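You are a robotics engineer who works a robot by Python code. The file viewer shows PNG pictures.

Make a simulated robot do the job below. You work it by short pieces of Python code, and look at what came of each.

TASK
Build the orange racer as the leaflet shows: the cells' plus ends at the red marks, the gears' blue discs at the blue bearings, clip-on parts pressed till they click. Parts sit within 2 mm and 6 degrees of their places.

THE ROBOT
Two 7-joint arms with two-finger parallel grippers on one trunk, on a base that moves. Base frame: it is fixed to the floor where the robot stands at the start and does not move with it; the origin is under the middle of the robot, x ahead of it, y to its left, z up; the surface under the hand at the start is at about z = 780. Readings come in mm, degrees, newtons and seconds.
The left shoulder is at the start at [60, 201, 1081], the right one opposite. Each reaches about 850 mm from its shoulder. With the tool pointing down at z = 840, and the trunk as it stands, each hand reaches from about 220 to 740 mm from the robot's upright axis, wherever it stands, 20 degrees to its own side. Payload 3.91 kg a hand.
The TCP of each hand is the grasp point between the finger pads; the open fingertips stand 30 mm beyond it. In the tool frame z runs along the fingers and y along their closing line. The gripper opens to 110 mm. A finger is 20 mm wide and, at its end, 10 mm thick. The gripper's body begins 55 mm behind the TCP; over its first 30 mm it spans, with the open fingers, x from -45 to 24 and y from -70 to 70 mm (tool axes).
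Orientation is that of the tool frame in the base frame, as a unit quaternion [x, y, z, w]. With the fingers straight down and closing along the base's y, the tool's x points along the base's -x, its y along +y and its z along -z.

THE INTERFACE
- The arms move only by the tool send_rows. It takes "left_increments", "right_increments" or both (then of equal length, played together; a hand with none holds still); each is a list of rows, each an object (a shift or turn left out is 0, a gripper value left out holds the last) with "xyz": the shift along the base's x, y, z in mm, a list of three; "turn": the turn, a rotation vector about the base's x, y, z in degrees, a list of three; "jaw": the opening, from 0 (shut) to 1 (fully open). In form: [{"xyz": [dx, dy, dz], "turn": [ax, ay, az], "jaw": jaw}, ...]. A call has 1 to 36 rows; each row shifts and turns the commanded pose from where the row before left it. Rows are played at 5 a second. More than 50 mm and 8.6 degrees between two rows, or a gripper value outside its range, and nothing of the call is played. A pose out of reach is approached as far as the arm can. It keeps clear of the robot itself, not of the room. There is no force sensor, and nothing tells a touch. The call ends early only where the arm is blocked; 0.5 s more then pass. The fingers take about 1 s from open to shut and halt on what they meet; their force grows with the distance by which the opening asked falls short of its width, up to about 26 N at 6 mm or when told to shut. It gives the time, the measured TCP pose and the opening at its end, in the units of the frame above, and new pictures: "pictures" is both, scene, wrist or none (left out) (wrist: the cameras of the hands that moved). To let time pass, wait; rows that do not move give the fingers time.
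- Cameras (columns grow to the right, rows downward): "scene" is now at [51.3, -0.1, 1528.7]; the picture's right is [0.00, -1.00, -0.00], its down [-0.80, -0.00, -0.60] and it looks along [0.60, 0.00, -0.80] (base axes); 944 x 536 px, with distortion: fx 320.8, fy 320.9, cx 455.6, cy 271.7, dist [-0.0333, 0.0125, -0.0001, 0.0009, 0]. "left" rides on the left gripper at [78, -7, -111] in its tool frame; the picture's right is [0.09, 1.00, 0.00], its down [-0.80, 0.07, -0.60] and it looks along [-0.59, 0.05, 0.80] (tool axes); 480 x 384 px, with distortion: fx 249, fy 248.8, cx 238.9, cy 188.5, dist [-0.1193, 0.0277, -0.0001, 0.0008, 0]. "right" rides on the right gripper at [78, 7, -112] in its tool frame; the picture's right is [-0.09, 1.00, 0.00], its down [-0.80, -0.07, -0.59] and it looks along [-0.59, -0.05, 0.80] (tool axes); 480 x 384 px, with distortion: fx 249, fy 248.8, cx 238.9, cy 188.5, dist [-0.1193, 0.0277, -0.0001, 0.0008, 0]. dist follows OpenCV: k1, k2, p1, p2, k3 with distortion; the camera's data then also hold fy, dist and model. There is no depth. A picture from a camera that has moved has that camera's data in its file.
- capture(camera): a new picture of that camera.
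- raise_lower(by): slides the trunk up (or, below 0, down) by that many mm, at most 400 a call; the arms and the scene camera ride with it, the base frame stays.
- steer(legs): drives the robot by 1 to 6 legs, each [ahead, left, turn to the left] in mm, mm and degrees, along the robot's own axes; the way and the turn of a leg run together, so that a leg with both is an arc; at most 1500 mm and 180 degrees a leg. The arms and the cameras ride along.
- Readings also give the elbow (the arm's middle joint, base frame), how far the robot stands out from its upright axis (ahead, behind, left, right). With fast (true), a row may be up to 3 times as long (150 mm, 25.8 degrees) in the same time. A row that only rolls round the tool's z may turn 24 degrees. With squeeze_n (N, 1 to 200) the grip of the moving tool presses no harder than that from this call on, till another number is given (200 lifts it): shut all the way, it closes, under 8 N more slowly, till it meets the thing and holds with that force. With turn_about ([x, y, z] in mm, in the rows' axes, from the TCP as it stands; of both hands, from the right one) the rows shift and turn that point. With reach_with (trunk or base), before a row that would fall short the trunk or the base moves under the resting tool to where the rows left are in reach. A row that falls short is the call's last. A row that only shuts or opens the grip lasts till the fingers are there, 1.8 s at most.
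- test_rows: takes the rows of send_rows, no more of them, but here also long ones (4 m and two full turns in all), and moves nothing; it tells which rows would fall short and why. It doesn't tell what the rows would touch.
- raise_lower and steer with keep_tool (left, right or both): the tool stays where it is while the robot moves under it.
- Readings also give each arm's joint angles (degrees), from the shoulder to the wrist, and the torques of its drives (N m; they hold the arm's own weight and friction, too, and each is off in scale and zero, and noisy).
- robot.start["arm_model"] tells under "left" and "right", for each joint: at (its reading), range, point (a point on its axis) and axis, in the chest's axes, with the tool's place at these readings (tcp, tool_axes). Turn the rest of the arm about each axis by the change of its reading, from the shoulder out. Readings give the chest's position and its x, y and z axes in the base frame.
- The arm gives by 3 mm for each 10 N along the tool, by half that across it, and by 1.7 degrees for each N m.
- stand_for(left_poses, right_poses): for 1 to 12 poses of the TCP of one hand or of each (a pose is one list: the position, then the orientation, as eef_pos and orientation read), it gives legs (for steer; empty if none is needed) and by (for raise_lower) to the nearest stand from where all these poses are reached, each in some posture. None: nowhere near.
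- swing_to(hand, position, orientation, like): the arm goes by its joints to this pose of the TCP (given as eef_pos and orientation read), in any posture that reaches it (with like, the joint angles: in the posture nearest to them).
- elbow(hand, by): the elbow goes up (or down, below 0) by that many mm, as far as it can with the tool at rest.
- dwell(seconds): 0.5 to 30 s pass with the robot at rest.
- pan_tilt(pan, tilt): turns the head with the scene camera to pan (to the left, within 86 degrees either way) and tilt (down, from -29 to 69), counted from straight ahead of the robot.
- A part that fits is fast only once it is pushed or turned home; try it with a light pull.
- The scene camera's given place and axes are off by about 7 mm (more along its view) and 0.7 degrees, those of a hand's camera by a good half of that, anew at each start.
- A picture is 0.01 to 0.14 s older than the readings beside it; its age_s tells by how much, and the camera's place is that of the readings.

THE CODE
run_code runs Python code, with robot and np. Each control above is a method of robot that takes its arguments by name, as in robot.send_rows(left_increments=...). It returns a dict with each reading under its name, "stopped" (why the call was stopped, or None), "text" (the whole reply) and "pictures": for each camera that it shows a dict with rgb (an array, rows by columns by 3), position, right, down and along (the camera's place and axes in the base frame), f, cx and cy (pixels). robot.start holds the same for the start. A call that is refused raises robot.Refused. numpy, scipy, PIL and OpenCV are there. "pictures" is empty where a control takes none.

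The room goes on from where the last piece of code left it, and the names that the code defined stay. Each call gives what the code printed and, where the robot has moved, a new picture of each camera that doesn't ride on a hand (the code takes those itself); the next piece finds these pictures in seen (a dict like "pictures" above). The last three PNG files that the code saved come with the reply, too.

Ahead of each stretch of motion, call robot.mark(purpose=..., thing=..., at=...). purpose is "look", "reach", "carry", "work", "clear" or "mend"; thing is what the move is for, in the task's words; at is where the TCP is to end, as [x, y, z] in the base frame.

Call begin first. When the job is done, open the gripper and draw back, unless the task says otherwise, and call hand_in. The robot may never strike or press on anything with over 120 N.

Request:
begin()

```text
The code runs in /workdir/runs/start0.
clock: 0.0
left_eef_pos: [432.5, 109.0, 1082.3]
left_orientation: [-0.001, 1.0, 0.0, -0.002]
left_finger_gap: 110.0
left_joint angles: [-22.0, 22.3, 1.2, 96.4, -20.0, 70.6, 31.4]
left_joint torques: [-3.65, -7.41, 1.53, -7.17, -0.01, -0.09, 0.04]
left_elbow: [177.0, 265.4, 1388.0]
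right_eef_pos: [401.3, -193.9, 1116.7]
right_orientation: [0.001, 1.0, -0.001, 0.0]
right_finger_gap: 109.9
right_joint angles: [-6.3, 10.3, 10.0, 100.3, -21.6, 76.4, 22.7]
right_joint torques: [-2.17, -7.65, 3.14, -4.28, -0.02, 0.0, -0.05]
right_elbow: [119.2, -306.9, 1394.7]
trunk travel left (down, up): [-525.0, 65.0]
robot x, y, heading: [-2.3, -0.3, -0.0]
stands out: [483.0, 287.0, 332.0, 380.0]
chest position: [1.2, -0.4, 1080.5]
chest axes: [[1.0, 0.0, -0.0016], [0.0, 1.0, 0.0002], [0.0016, -0.0002, 1.0]]
head pan, tilt: [0.2, 53.1]
at 0 s; pictures: scene
```

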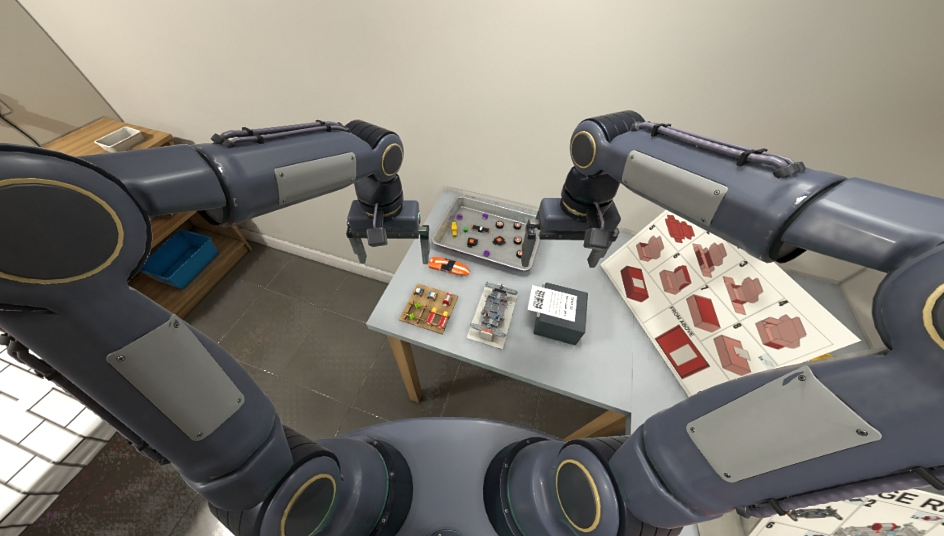

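```python
import numpy as np, cv2
from PIL import Image
print(robot.start.keys())
for k,v in robot.start.items():
    if k not in ('pictures','text'): print(k, v)
P={}
for c in ['scene','left','right']:
    r=robot.capture(camera=c)
    p=r['pictures'][c]
    P[c]=p
    print({k:v for k,v in p.items() if k!='rgb'})
im=Image.fromarray(P['scene']['rgb'])
im.crop((350,170,650,370)).resize((1500,1000),Image.LANCZOS).save('a.png')
Image.fromarray(P['left']['rgb']).resize((960,768),Image.LANCZOS).save('l.png')
Image.fromarray(P['right']['rgb']).resize((960,768),Image.LANCZOS).save('r.png')
```

```text
dict_keys(['stopped', 'text', 'clock', 'left_eef_pos', 'left_orientation', 'left_finger_gap', 'left_joint angles', 'left_joint torques', 'left_elbow', 'right_eef_pos', 'right_orientation', 'right_finger_gap', 'right_joint angles', 'right_joint torques', 'right_elbow', 'trunk travel left (down, up)', 'robot x, y, heading', 'stands out', 'chest position', 'chest axes', 'head pan, tilt', 'pictures', 'arm_model'])
stopped None
clock 0.0
left_eef_pos [432.5, 109.0, 1082.3]
left_orientation [-0.001, 1.0, 0.0, -0.002]
left_finger_gap 110.0
left_joint angles [-22.0, 22.3, 1.2, 96.4, -20.0, 70.6, 31.4]
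left_joint torques [-3.65, -7.41, 1.53, -7.17, -0.01, -0.09, 0.04]
left_elbow [177.0, 265.4, 1388.0]
right_eef_pos [401.3, -193.9, 1116.7]
right_orientation [0.001, 1.0, -0.001, 0.0]
right_finger_gap 109.9
right_joint angles [-6.3, 10.3, 10.0, 100.3, -21.6, 76.4, 22.7]
right_joint torques [-2.17, -7.65, 3.14, -4.28, -0.02, 0.0, -0.05]
right_elbow [119.2, -306.9, 1394.7]
trunk travel left (down, up) [-525.0, 65.0]
robot x, y, heading [-2.3, -0.3, -0.0]
stands out [483.0, 287.0, 332.0, 380.0]
chest position [1.2, -0.4, 1080.5]
chest axes [[1.0, 0.0, -0.0016], [0.0, 1.0, 0.0002], [0.0016, -0.0002, 1.0]]
head pan, tilt [0.2, 53.1]
arm_model {'left': {'at': [-22.04, 22.27, 1.18, 96.41, -20.02, 70.62, 31.4], 'range': [[-129.0, 129.0], [-84.0, 118.0], [-147.0, 147.0], [2.0, 152.0], [-164.0, 164.0], [-115.0, 115.0], [-172.0, 172.0]], 'point': [[58.5, 146.4, -150.9], [58.3, 201.6, 0.3], [93.8, 220.3, 93.4], [176.5, 263.8, 310.8], [257.0, 214.7, 277.8], [428.0, 110.4, 207.8], [428.1, 110.4, 137.8]], 'axis': [[-0.0015, 0.3431, 0.9393], [0.3757, 0.8707, -0.3174], [-0.3499, -0.1839, -0.9186], [0.3933, 0.8611, -0.3222], [-0.8059, 0.4916, 0.33], [0.5211, 0.8535, 0.0009], [-0.0022, 0.0002, 1.0]], 'slides': [False, False, False, False, False, False, False], 'tcp': [428.4, 110.4, 2.8], 'tool_axes': [[-1.0, 0.0, -0.0022], [0.0, 1.0, -0.0002], [0.0022, -0.0002, -1.0]]}, 'right': {'at': [-6.29, 10.26, 9.98, 100.33, -21.64, 76.37, 22.65], 'range': [[-129.0, 129.0], [-84.0, 118.0], [-147.0, 147.0], [2.0, 152.0], [-164.0, 164.0], [-115.0, 115.0], [-172.0, 172.0]], 'point': [[58.5, -146.0, -150.8], [58.3, -201.2, 0.4], [76.1, -233.5, 94.8], [117.6, -309.0, 315.2], [207.2, -271.7, 291.8], [397.7, -192.4, 242.3], [397.9, -192.4, 172.3]], 'axis': [[0.0015, 0.3427, -0.9395], [-0.1101, 0.9338, 0.3405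], [0.1755, -0.3189, 0.9314], [-0.278, 0.8915, 0.3576], [0.8977, 0.3736, -0.2337], [-0.3845, 0.9231, -0.0011], [0.0023, -0.0002, -1.0]], 'slides': [False, False, False, False, False, False, False], 'tcp': [398.2, -192.4, 37.3], 'tool_axes': [[-1.0, 0.0007, -0.0023], [0.0007, 1.0, -0.0002], [0.0023, -0.0002, -1.0]]}}
{'position': array([ 5.1300e+01, -1.0000e-01,  1.5287e+03]), 'right': array([ 3.4e-03, -1.0e+00, -2.0e-04]), 'down': array([-0.8008, -0.0026, -0.5989]), 'along': array([ 0.5989,  0.0022, -0.8008]), 'f': 320.8, 'cx': 455.6, 'cy': 271.7, 'fy': 320.9, 'dist': array([-0.0333,  0.0125, -0.0001,  0.0009,  0.    ]), 'model': 'radial', 'age_s': 0.023}
{'position': array([ 353.9,  102.1, 1193.7]), 'right': array([-0.0885,  0.9961,  0.0016]), 'down': array([0.8015, 0.0702, 0.5939]), 'along': array([ 0.5915,  0.0539, -0.8045]), 'f': 249.0, 'cx': 238.9, 'cy': 188.5, 'fy': 248.8, 'dist': array([-1.193e-01,  2.770e-02, -1.000e-04,  8.000e-04,  0.000e+00]), 'model': 'radial', 'age_s': 0.056}
{'position': array([ 323.2, -186.4, 1229. ]), 'right': array([0.0885, 0.9961, 0.0011]), 'down': array([ 0.8009, -0.0718,  0.5944]), 'along': array([ 0.5922, -0.0518, -0.8041]), 'f': 249.0, 'cx': 238.9, 'cy': 188.5, 'fy': 248.8, 'dist': array([-1.193e-01,  2.770e-02, -1.000e-04,  8.000e-04,  0.000e+00]), 'model': 'radial', 'age_s': 0.05}
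at 0 s; pictures: a.png, l.png, r.png
```

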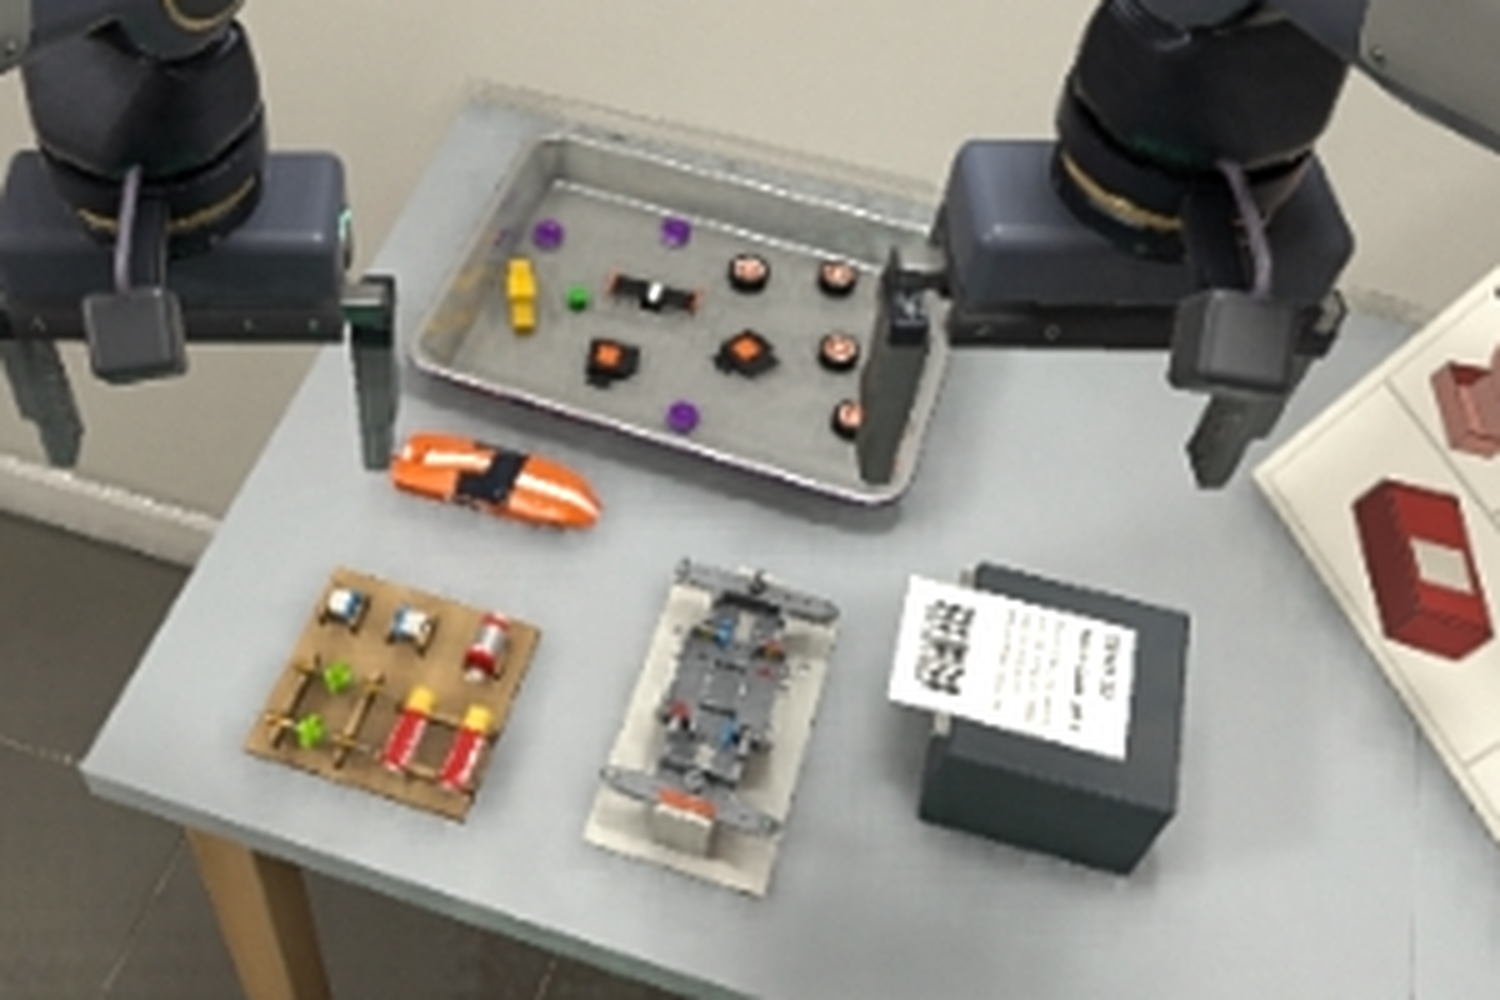

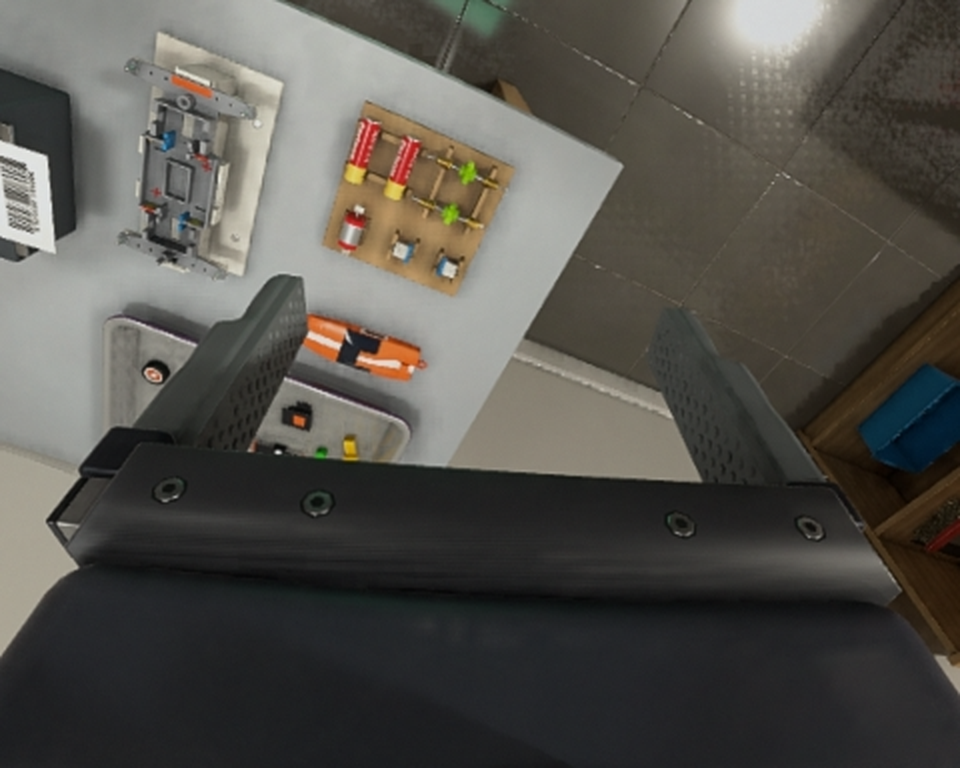

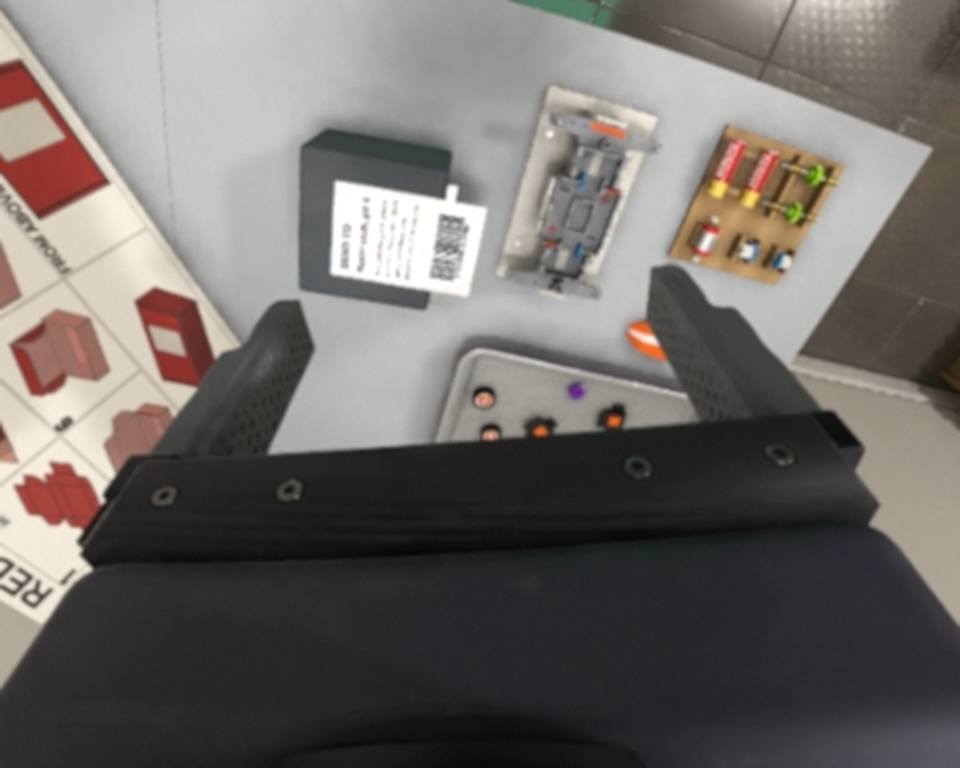

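```python
robot.mark(purpose="look", thing="leaflet", at=[401.3,-193.9,1116.7])
r=robot.pan_tilt(pan=-86, tilt=48)
p=r['pictures']['scene']
print({k:v for k,v in p.items() if k!='rgb'})
Image.fromarray(p['rgb']).resize((1888,1072),Image.LANCZOS).save('a.png')
```

```text
{'position': array([ -21.5,  -84.6, 1536.3]), 'right': array([-0.9974, -0.072 ,  0.0015]), 'down': array([-0.0544,  0.7402, -0.6702]), 'along': array([ 0.0471, -0.6685, -0.7422]), 'f': 320.8, 'cx': 455.6, 'cy': 271.7, 'fy': 320.9, 'dist': array([-0.0333,  0.0125, -0.0001,  0.0009,  0.    ]), 'model': 'radial', 'age_s': 0.052}
at 2 s; pictures: scene, a.png
```

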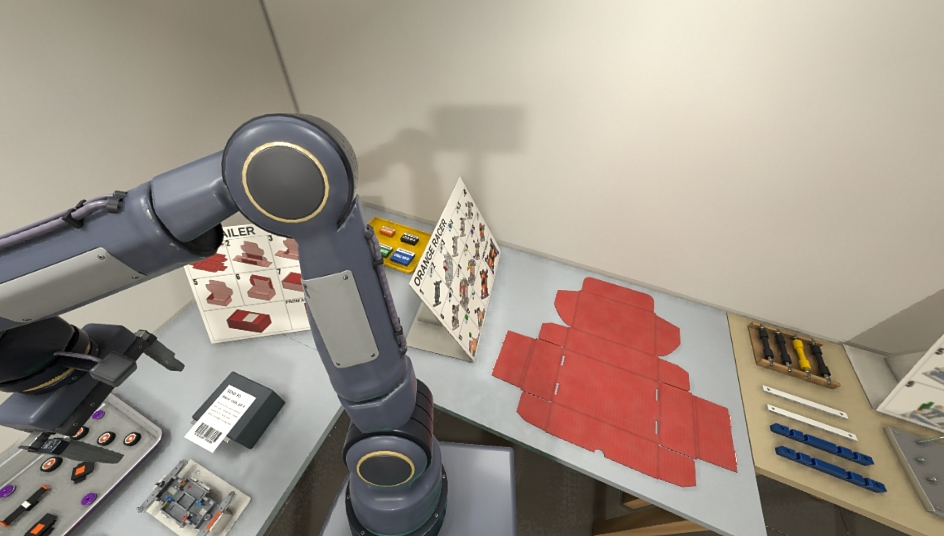

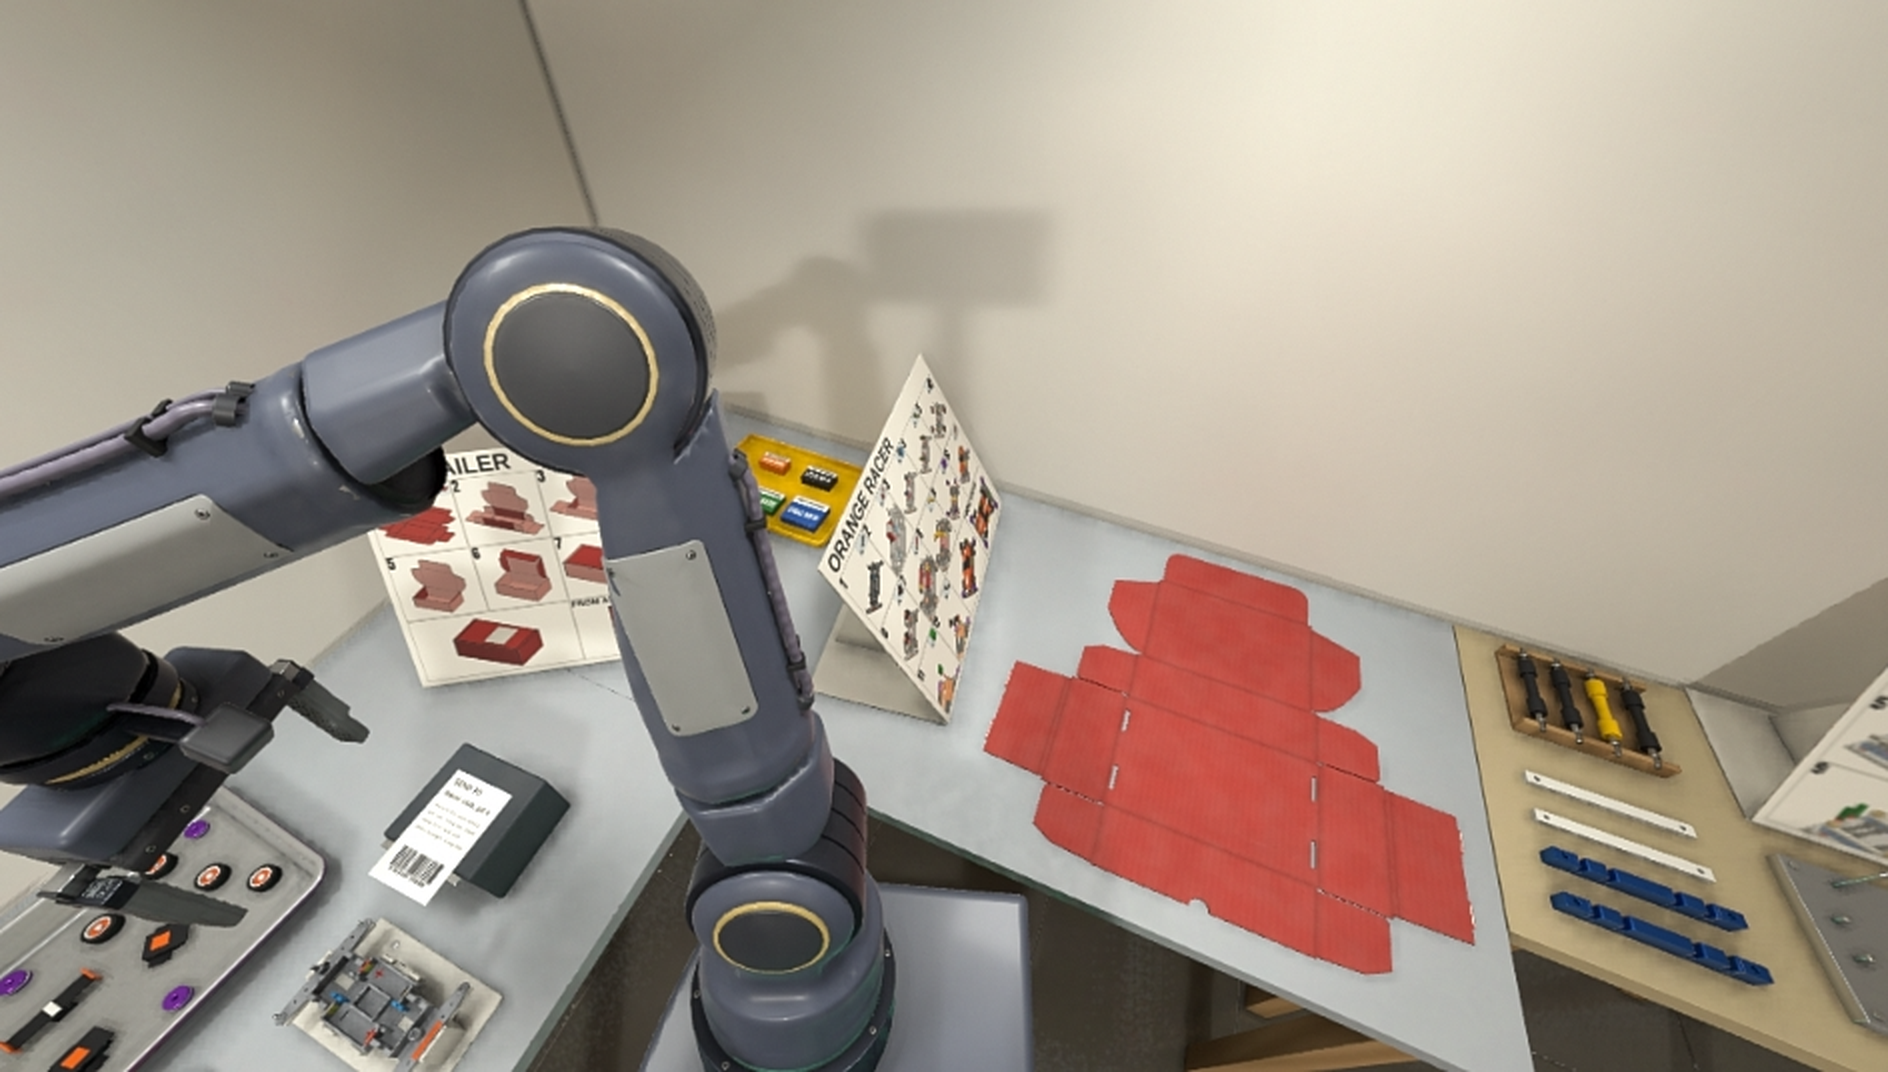

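```python
from scipy.spatial.transform import Rotation as Rot
def Kof(p): return np.array([[p['f'],0,p['cx']],[0,p.get('fy',p['f']),p['cy']],[0,0,1.]])
def Rof(p):
    R=np.array([p['right'],p['down'],p['along']],float).T
    U,S,Vt=np.linalg.svd(R); return U@Vt
def ray(p,uv):
    n=cv2.undistortPointsIter(np.array(uv,float).reshape(-1,1,2),Kof(p),np.array(p['dist'],float),None,None,(3,100,1e-10)).reshape(-1,2)
    d=np.c_[n,np.ones(len(n))]@Rof(p).T
    return d/np.linalg.norm(d,axis=1)[:,None]
def onz(p,uv,z):
    d=ray(p,uv); o=np.array(p['position'],float)
    t=(z-o[2])/d[:,2]
    return o+d*t[:,None]
def proj(p,X):
    X=np.array(X,float).reshape(-1,3)
    c=(X-np.array(p['position'],float))@Rof(p)
    uv,_=cv2.projectPoints(c,np.zeros(3),np.zeros(3),Kof(p),np.array(p['dist'],float))
    return uv.reshape(-1,2)
def tri(ps,uvs):
    A=np.zeros((3,3));b=np.zeros(3)
    for p,uv in zip(ps,uvs):
        d=ray(p,uv)[0];M=np.eye(3)-np.outer(d,d);A+=M;b+=M@np.array(p['position'],float)
    X=np.linalg.solve(A,b)
    return X,[np.round(proj(p,X)[0]-np.array(uv),1) for p,uv in zip(ps,uvs)]
def warp(p,O,U,V,w,h):
    ii,jj=np.meshgrid(np.arange(w),np.arange(h))
    X=np.array(O)+ii[...,None]*np.array(U)+jj[...,None]*np.array(V)
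    uv=proj(p,X.reshape(-1,3)).reshape(h,w,2).astype(np.float32)
    return cv2.remap(p['rgb'],uv[...,0],uv[...,1],cv2.INTER_CUBIC)
def crop(p,box,s,name=None,grid=0):
    im=Image.fromarray(p['rgb']).crop(box).resize(((box[2]-box[0])*s,(box[3]-box[1])*s),Image.BICUBIC)
    if name: im.save(name)
    return im
np.set_printoptions(precision=1,suppress=True,linewidth=150)
S1=p; S0=P['scene']
print(onz(S1,[(473,361),(500,249),(407,346)],780))
# table corners
print(onz(S0,[(366,323),(445,187),(630,413),(410,334),(501,349),(467,337)],780))
src=np.float32([(409,285),(460,177),(500,249),(473,361)])
H=cv2.getPerspectiveTransform(np.float32([(0,0),(1400,0),(1400,1000),(0,1000)]),src)
w=cv2.warpPerspective(S1['rgb'],H,(1400,1000),flags=cv2.INTER_CUBIC|cv2.WARP_INVERSE_MAP)
Image.fromarray(w).save('a.png')
```

```text
[[ -39.6 -463.9  780. ]
 [-116.4 -880.4  780. ]
 [ 135.2 -493.6  780. ]]
[[ 443.2  235.5  780. ]
 [ 996.1   41.9  780. ]
 [ 222.1 -385.   780. ]
 [ 412.5  117.6  780. ]
 [ 372.8 -111.1  780. ]
 [ 404.9  -27.6  780. ]]
at 2 s; pictures: a.png
```

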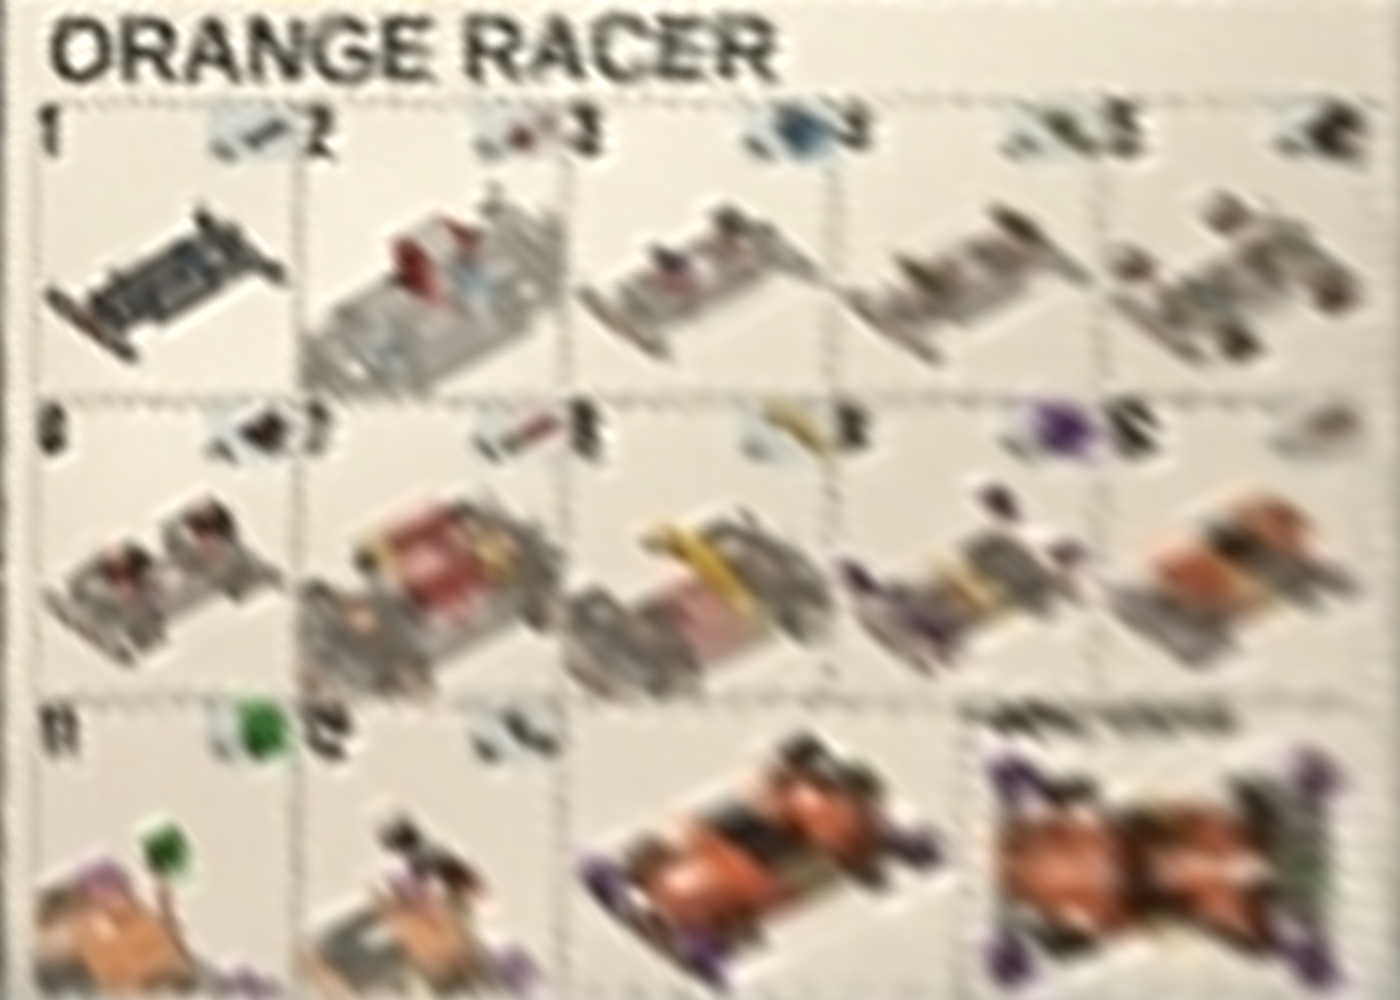

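```python
B1,B2=onz(S1,[(473,361),(500,249)],780)
u=(B2-B1)/np.linalg.norm(B2-B1)
def onplane(p,uv,O,n):
    d=ray(p,uv); o=np.array(p['position'],float)
    t=((np.array(O)-o)@n)/(d@n)
    return o+d*t[:,None]
T1=onplane(S1,[(409,285)],B1,u)[0];T2=onplane(S1,[(460,177)],B2,u)[0]
print(B1,B2,T1,T2,np.linalg.norm(B2-B1),np.linalg.norm(T1-B1),np.linalg.norm(T2-B2))
from scipy.spatial.transform import Slerp
ST={'r':r}
def upd(r):
    ST['r']=r
    return r
def pose(h):
    r=ST['r']; return np.array(r[h+'_eef_pos'],float),Rot.from_quat(r[h+'_orientation'])
DOWN=Rot.from_quat([0,1,0,0])
def ori(yaw=0,pitch=0,roll=0):
    # yaw about z; pitch>0 tips the fingers forward (+x); roll>0 tips fingers to +y
    return Rot.from_euler('z',yaw,degrees=True)*Rot.from_euler('x',roll,degrees=True)*Rot.from_euler('y',-pitch,degrees=True)*DOWN
def plan(p0,R0,wps,v=45,w=8,blend=25,ease=True,jaw=None,j0=None):
    # wps: list of (pos,Rot); flowing path with rounded corners
    Ps=[np.array(p0,float)]+[np.array(a[0],float) for a in wps]
    Rs=[R0]
    for a in wps: Rs.append(a[1] if a[1] is not None else Rs[-1])
    L=[max(np.linalg.norm(Ps[i+1]-Ps[i])/v,np.degrees((Rs[i+1]*Rs[i].inv()).magnitude())/w,1e-3) for i in range(len(wps))]
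    S=np.r_[0,np.cumsum(L)];T=S[-1]
    sl=Slerp(S,Rot.concatenate(Rs));Ps=np.array(Ps)
    def at(s): return np.array([np.interp(s,S,Ps[:,k]) for k in range(3)])
    def sm(s):
        x=at(s)
        for i in range(1,len(S)-1):
            b=min(blend/v,L[i-1]/2,L[i]/2)
            if b>0 and abs(s-S[i])<b:
                t=(s-S[i]+b)/(2*b)
                x=(1-t)**2*at(S[i]-b)+2*t*(1-t)*Ps[i]+t*t*at(S[i]+b)
        return x
    if ease and T>1.0:
        n=int(np.ceil(T+1.0)); ws=np.ones(n); ws[0]=ws[-1]=0.5
    else:
        n=int(np.ceil(T-1e-6)); n=max(n,1); ws=np.ones(n)
    ss=np.r_[0,np.cumsum(ws)]/ws.sum()*T; ss[-1]=T
    rows=[]
    for i in range(n):
        row={'xyz':[float(x) for x in sm(ss[i+1])-sm(ss[i])],'turn':[float(x) for x in (sl(ss[i+1])*sl(ss[i]).inv()).as_rotvec(degrees=True)]}
        if jaw is not None: row['jaw']=float(jaw)
        rows.append(row)
    return rows
def show(r,hs=('left','right')):
    for h in hs:
        R=Rot.from_quat(r[h+'_orientation'])
        print(h,r[h+'_eef_pos'],'z',np.round(R.apply([0,0,1]),3).tolist(),'y',np.round(R.apply([0,1,0]),3).tolist(),'gap',r[h+'_finger_gap'],'q',r[h+'_joint angles'])
    print('t',r['clock'],'stopped',r['stopped'])
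CAM={}
for h in ['left','right']:
    pp=P[h]; R=Rot.from_quat(robot.start[h+'_orientation']); t=np.array(robot.start[h+'_eef_pos'])
    CAM[h]=(R.inv().apply(pp['position']-t),R.inv().as_matrix()@Rof(pp))
    print(CAM[h][0]); print(np.round(CAM[h][1],3).tolist())
def vcam(h,t,R):
    Rc=R.as_matrix()@CAM[h][1]
    return dict(position=np.array(t)+R.apply(CAM[h][0]),right=Rc[:,0],down=Rc[:,1],along=Rc[:,2],f=249.,fy=248.8,cx=238.9,cy=188.5,dist=P[h]['dist'])
v=(T1+T2-B1-B2)/2; v/=np.linalg.norm(v); n=np.cross(u,v); print(n*100)
C=(B1+B2+T1+T2)/4
for t,R in [((-130,-630,1100),ori(-10,35)),((-170,-620,1000),ori(-10,40)),((-140,-640,980),ori(-10,40))]:
    c=vcam('right',t,R); print(c['position'],proj(c,[T1,T2,B2,B1]).tolist(),(np.array(t)+R.apply([0,0,30])-C)@n)
p0,R0=pose('right')
rows=plan(p0,R0,[((250,-480,1170),ori(-10,10)),((0,-610,1160),ori(-10,25)),((-130,-630,1100),ori(-10,35)),((-170,-620,1000),ori(-10,40))])
print(len(rows)); print(robot.test_rows(right_increments=rows)['text'])
```

```text
[ -39.6 -463.9  780. ] [-116.4 -880.4  780. ] [ 101.2 -489.8 1038.8] [  24.4 -906.4 1033.3] 423.59997078827945 295.75596220137163 290.92516208851606
[  79.1   -6.7 -111.1]
[[0.087, -0.799, -0.595], [0.996, 0.069, 0.053], [-0.001, -0.597, 0.802]]
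[  78.1    7.1 -112.3]
[[-0.087, -0.801, -0.592], [0.996, -0.071, -0.049], [-0.003, -0.594, 0.804]]
[-85.8  15.8  48.8]
[-255.2 -600.7 1147.2] [[371.847904535976, 181.28993278261527], [84.03328377634594, 197.58842495649347], [54.18271818716346, -6.712558466446524], [366.45761468638415, -42.37248156040954]] 180.438768314204
[-298.8 -590.1 1035.8] [[368.1645266982857, 241.01529884592048], [93.55282633192081, 252.91154098952296], [46.93473716564503, 54.514702646389196], [377.25308919091475, 19.841538201855997]] 166.53524494345692
[-268.8 -610.1 1015.8] [[391.14201038906606, 254.219410742464], [87.96495147307883, 266.99397931231925], [33.13332868328692, 46.0022738768312], [408.039172839869, 7.48863943272346]] 127.85982660633162
21
every row is in reach
at 2 s; pictures: scene
```

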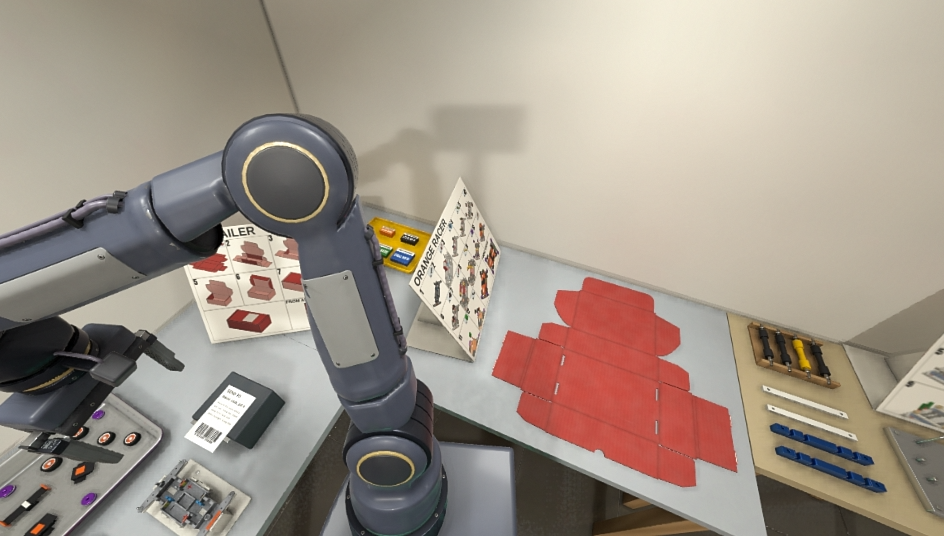

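```python
def leaf(a,b): return T1+(T2-T1)*a+(B1-T1)*b
for t,R in [((-60,-630,1030),ori(-10,40)),((-95,-630,960),ori(-10,40))]:
    c=vcam('right',t,R); print(c['position'],np.round(proj(c,[leaf(0,.1),leaf(1,.1),leaf(0,.4),leaf(1,.4),leaf(0,.7),leaf(1,.7),leaf(0,1),leaf(1,1)])).tolist(),(np.array(t)+R.apply([0,0,30])-C)@n)
p0,R0=pose('right')
rows=plan(p0,R0,[((250,-480,1170),ori(-10,10)),((-20,-620,1160),ori(-10,30)),((-85,-640,1020),ori(-10,40))],blend=60)
print(robot.test_rows(right_increments=rows)['text'])
robot.mark(purpose="look", thing="leaflet", at=[-85,-640,1020])
r=upd(robot.send_rows(right_increments=rows)); show(r)
def cap(c,n=1):
    ims=[]
    for i in range(n):
        p=robot.capture(camera=c)['pictures'][c]; ims.append(p['rgb'].astype(np.float32))
    p=dict(p); p['f32']=np.mean(ims,0); p['rgb']=np.clip(p['f32']+.5,0,255).astype(np.uint8); return p
L1=cap('right',6)
crop(L1,(0,0,480,384),2,'r.png')
w=warp(L1,leaf(-.05,-.05),u*.3,-v*.3,1560,1080); Image.fromarray(w).save('a.png')
```

```text
[-188.8 -600.1 1065.8] [[402.0, 184.0], [26.0, 205.0], [408.0, 97.0], [4.0, 129.0], [412.0, -3.0], [-20.0, 41.0], [425.0, -132.0], [-70.0, -81.0]] 85.16015330287594
[-223.8 -600.1  995.8] [[401.0, 251.0], [47.0, 265.0], [411.0, 175.0], [25.0, 197.0], [417.0, 84.0], [3.0, 118.0], [422.0, -19.0], [-23.0, 26.0]] 81.05393229556533
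every row is in reach
left [431.4, 109.3, 1082.2] z [-0.004, 0.002, -1.0] y [-0.002, 1.0, 0.002] gap 110.0 q [-22.0, 22.4, 1.2, 96.3, -20.0, 70.7, 31.3]
right [-84.5, -637.3, 1020.3] z [0.634, -0.109, -0.766] y [0.17, 0.986, 0.0] gap 109.9 q [-10.4, -63.2, -79.3, 77.9, -26.7, 77.1, -82.6]
t 6.8 stopped None
at 7 s; pictures: scene, r.png, a.png
```

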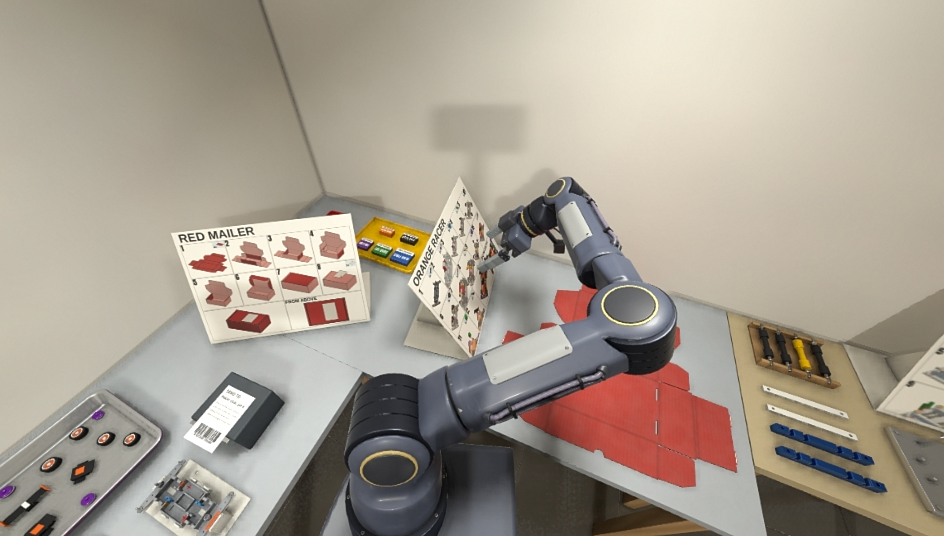

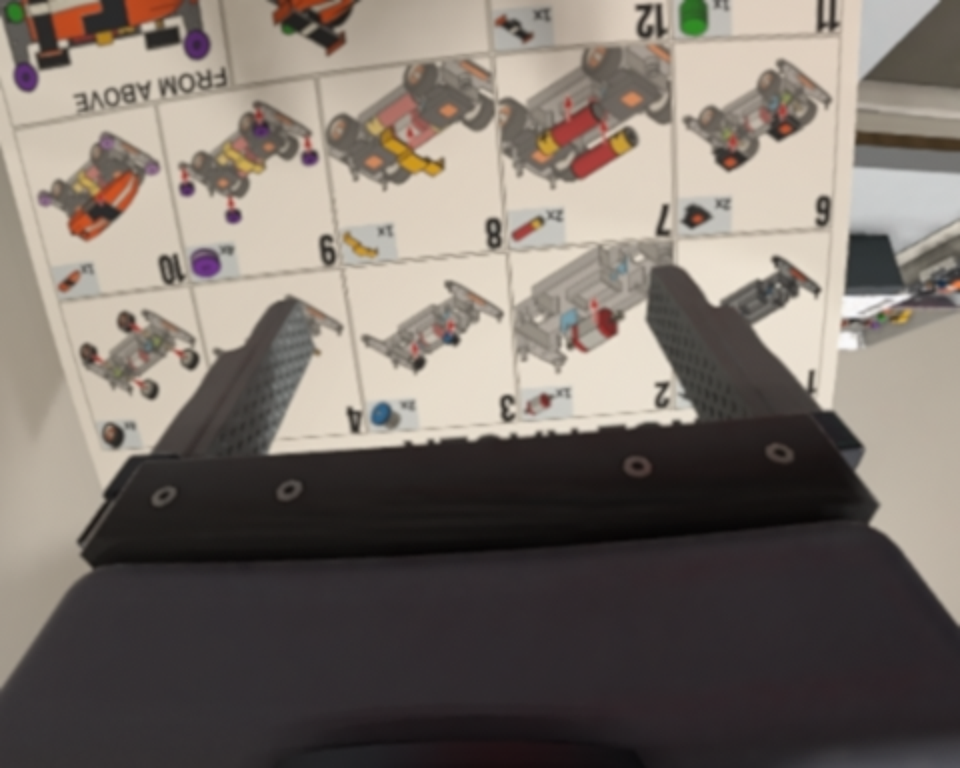

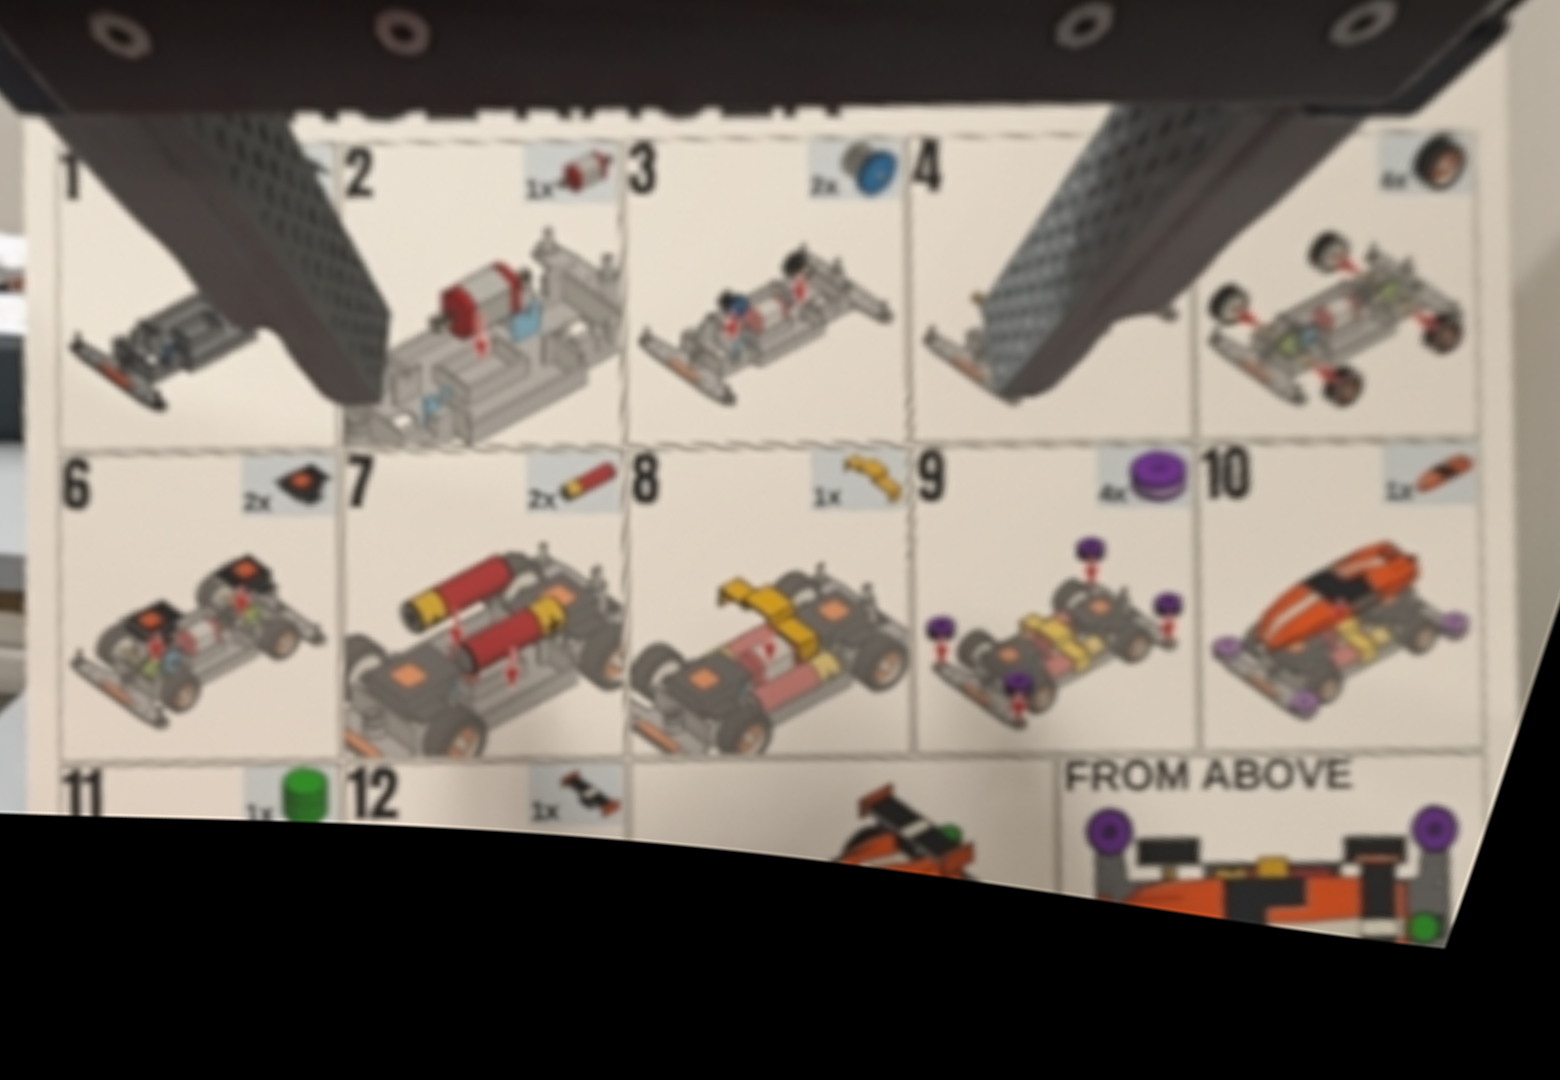

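```python
from scipy.ndimage import gaussian_filter
def sharp(p,sig=1.0,it=25):
    f=p.get('f32',p['rgb'].astype(np.float32))+1
    e=f.copy()
    for i in range(it):
        e*=cv2.GaussianBlur(f/(cv2.GaussianBlur(e,(0,0),sig)+1e-3),(0,0),sig)
    q=dict(p); q['rgb']=np.clip(e-1,0,255).astype(np.uint8); return q
L1=cap('right',12)
Ls=sharp(L1,1.0,30)
w=warp(Ls,leaf(.18,.08),u*.2,-v*.2,1700,950); Image.fromarray(w).save('a.png')
p0,R0=pose('right')
t,R=np.array((-105,-640,915)),ori(-10,38)
c=vcam('right',t,R); print(c['position'],np.round(proj(c,[leaf(0,.7),leaf(1,.7),leaf(0,1),leaf(1,1)])).tolist(),(np.array(t)+R.apply([0,0,30])-C)@n)
robot.mark(purpose="look", thing="leaflet", at=t.tolist())
r=upd(robot.send_rows(right_increments=plan(p0,R0,[(t,R)]))); show(r,['right'])
L2=cap('right',12)
Ls=sharp(L2,1.0,30)
w=warp(Ls,leaf(-.02,.35),u*.25,-v*.25,1760,800); Image.fromarray(w).save('b.png')
```

```text
[-232.5 -610.3  955.4] [[435.0, 134.0], [12.0, 162.0], [440.0, 33.0], [-9.0, 73.0]] 66.49031776575937
right [-106.5, -642.4, 916.0] z [0.611, -0.105, -0.785] y [0.174, 0.985, 0.003] gap 109.9 q [-15.2, -71.6, -87.8, 76.7, -34.0, 71.1, -88.2]
t 8.1 stopped None
at 8 s; pictures: scene, a.png, b.png
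```

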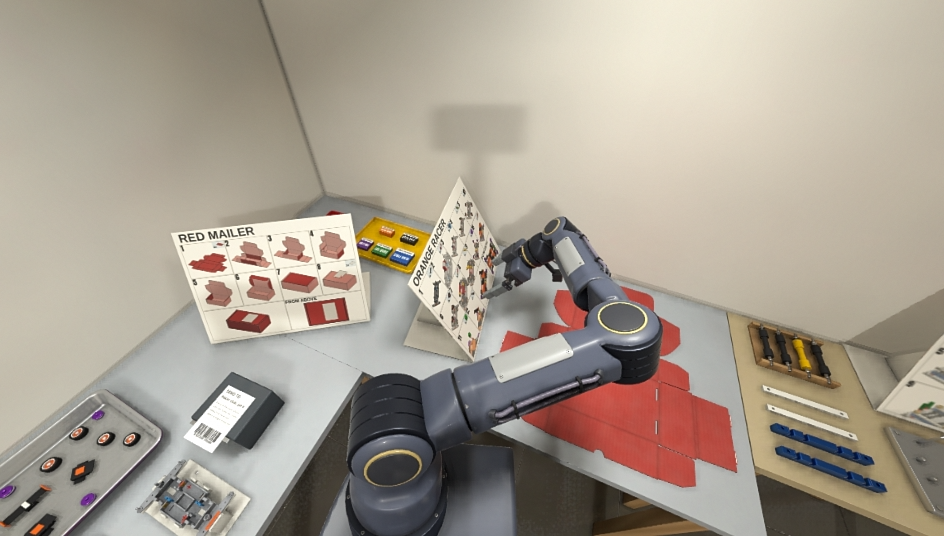

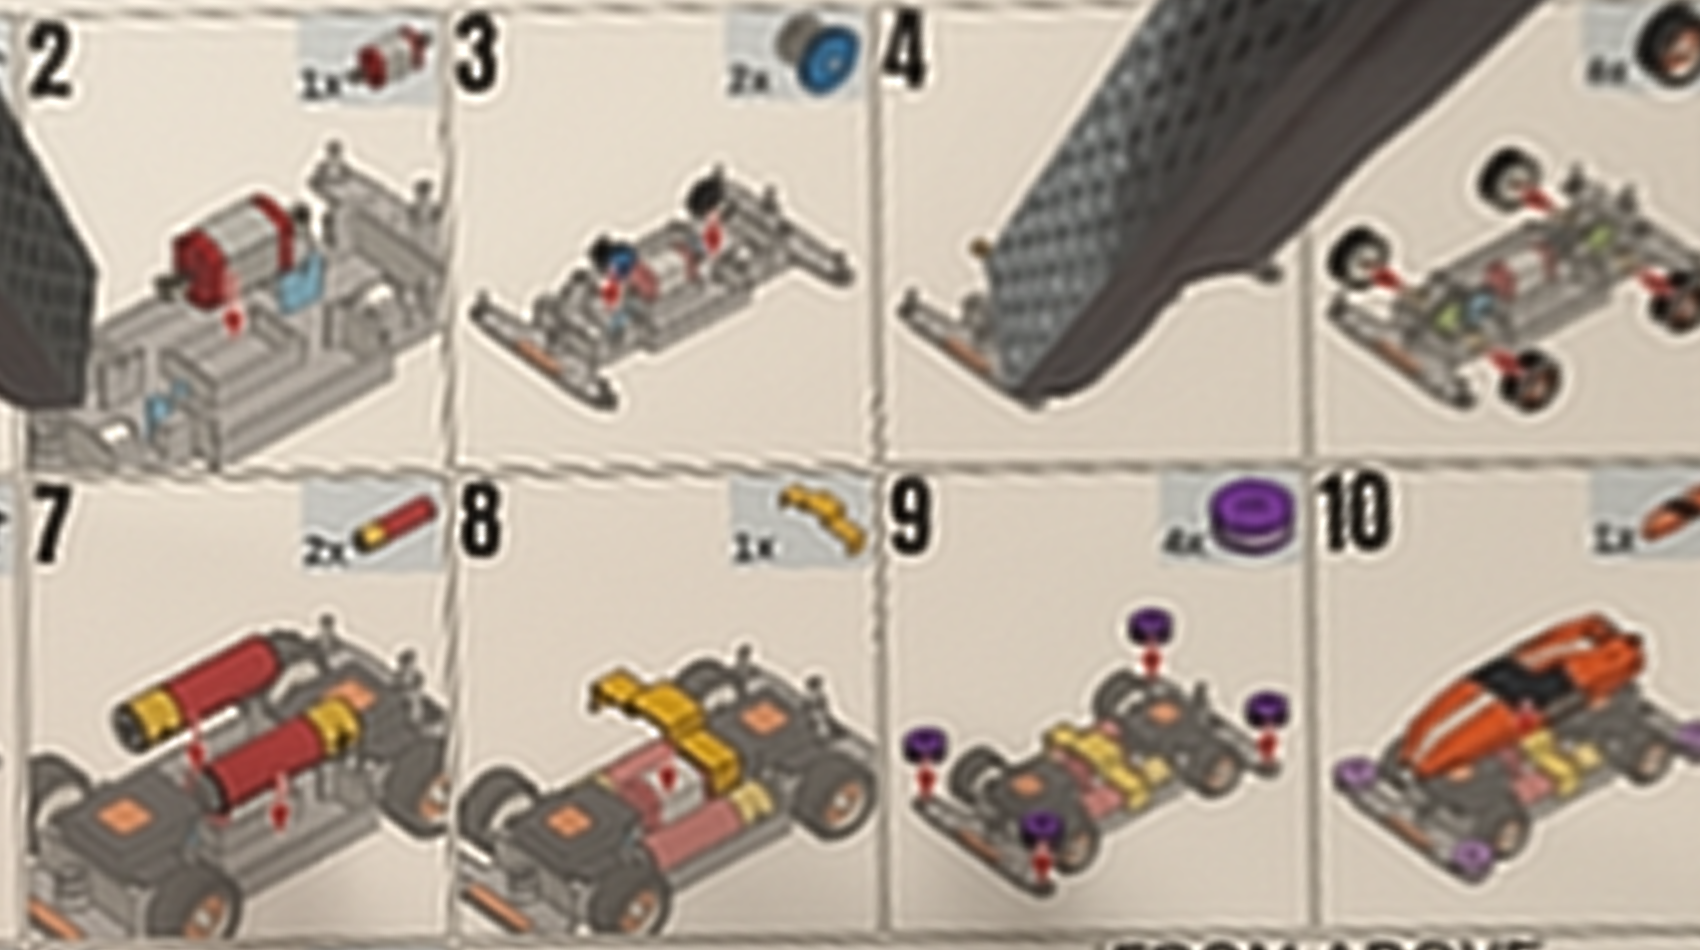

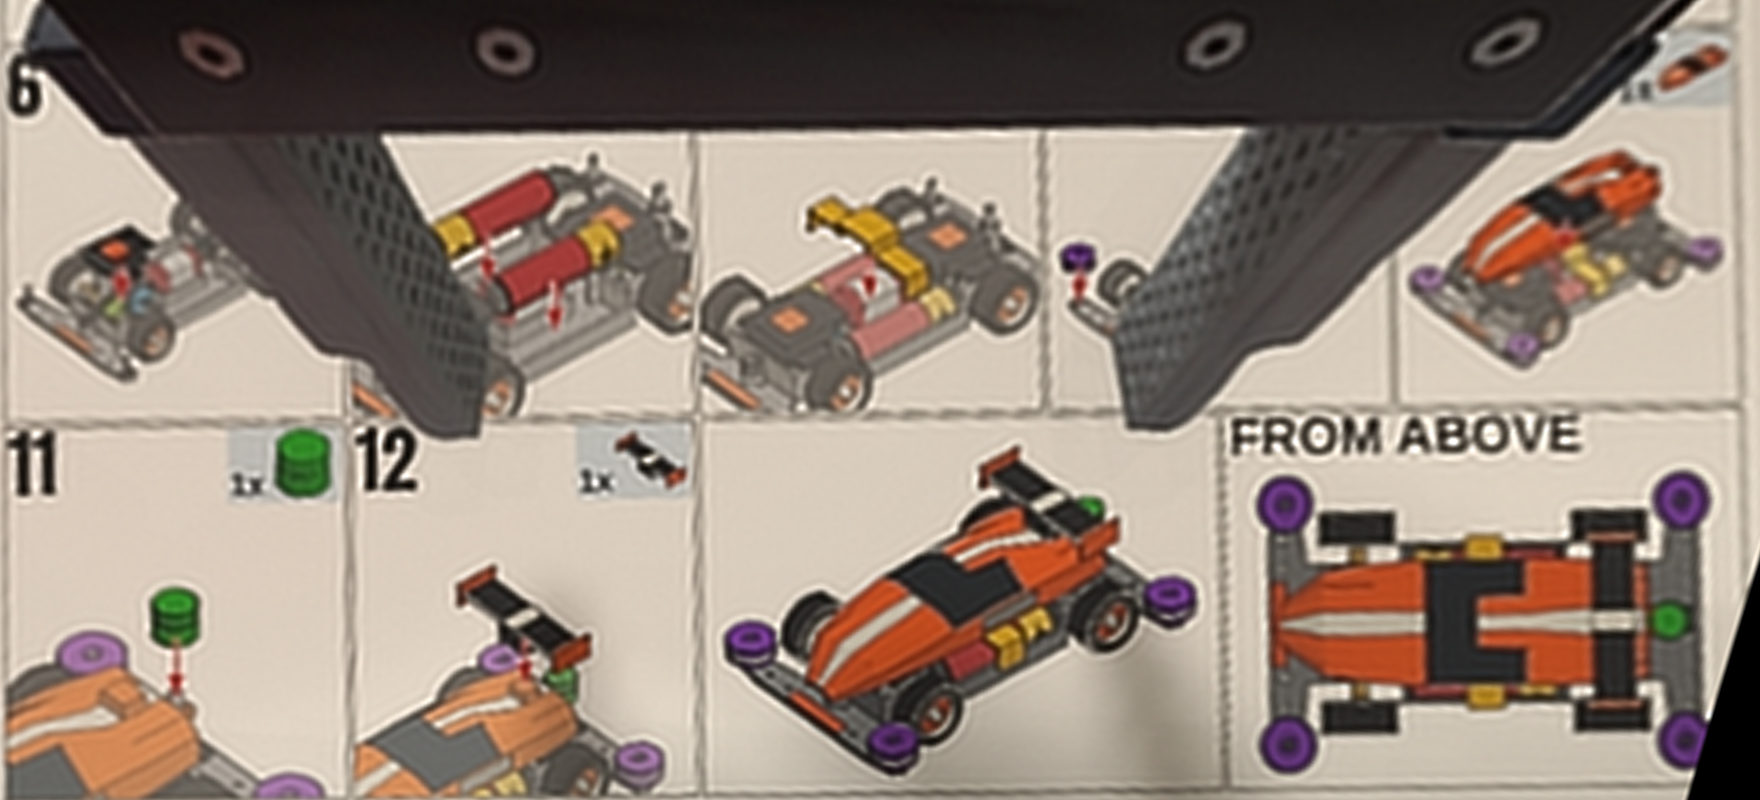

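```python
w=warp(Ls,leaf(.38,.68),u*.15,-v*.15,1760,650); Image.fromarray(w).save('b.png')
p0,R0=pose('right')
t,R=np.array((-5,-690,1080)),ori(-10,36)
c=vcam('right',t,R); print(c['position'],np.round(proj(c,[leaf(.2,.1),leaf(1,.1),leaf(.2,.4),leaf(1,.4)])).tolist(),(np.array(t)+R.apply([0,0,30])-C)@n)
robot.mark(purpose="look", thing="leaflet", at=t.tolist())
r=upd(robot.send_rows(right_increments=plan(p0,R0,[(t,R)]))); show(r,['right'])
L3=cap('right',12)
Ls3=sharp(L3,1.0,30)
w=warp(Ls3,leaf(.18,.08),u*.19,-v*.19,1850,700); Image.fromarray(w).save('a.png')
```

```text
[-131.  -660.6 1124.9] [[390.0, 117.0], [23.0, 145.0], [388.0, 9.0], [5.0, 48.0]] 53.658430347183156
right [-3.2, -689.4, 1079.3] z [0.577, -0.102, -0.81] y [0.174, 0.985, -0.0] gap 109.9 q [-20.5, -51.9, -78.1, 72.4, -26.0, 77.1, -71.1]
t 9.8 stopped None
at 10 s; pictures: scene, b.png, a.png
```

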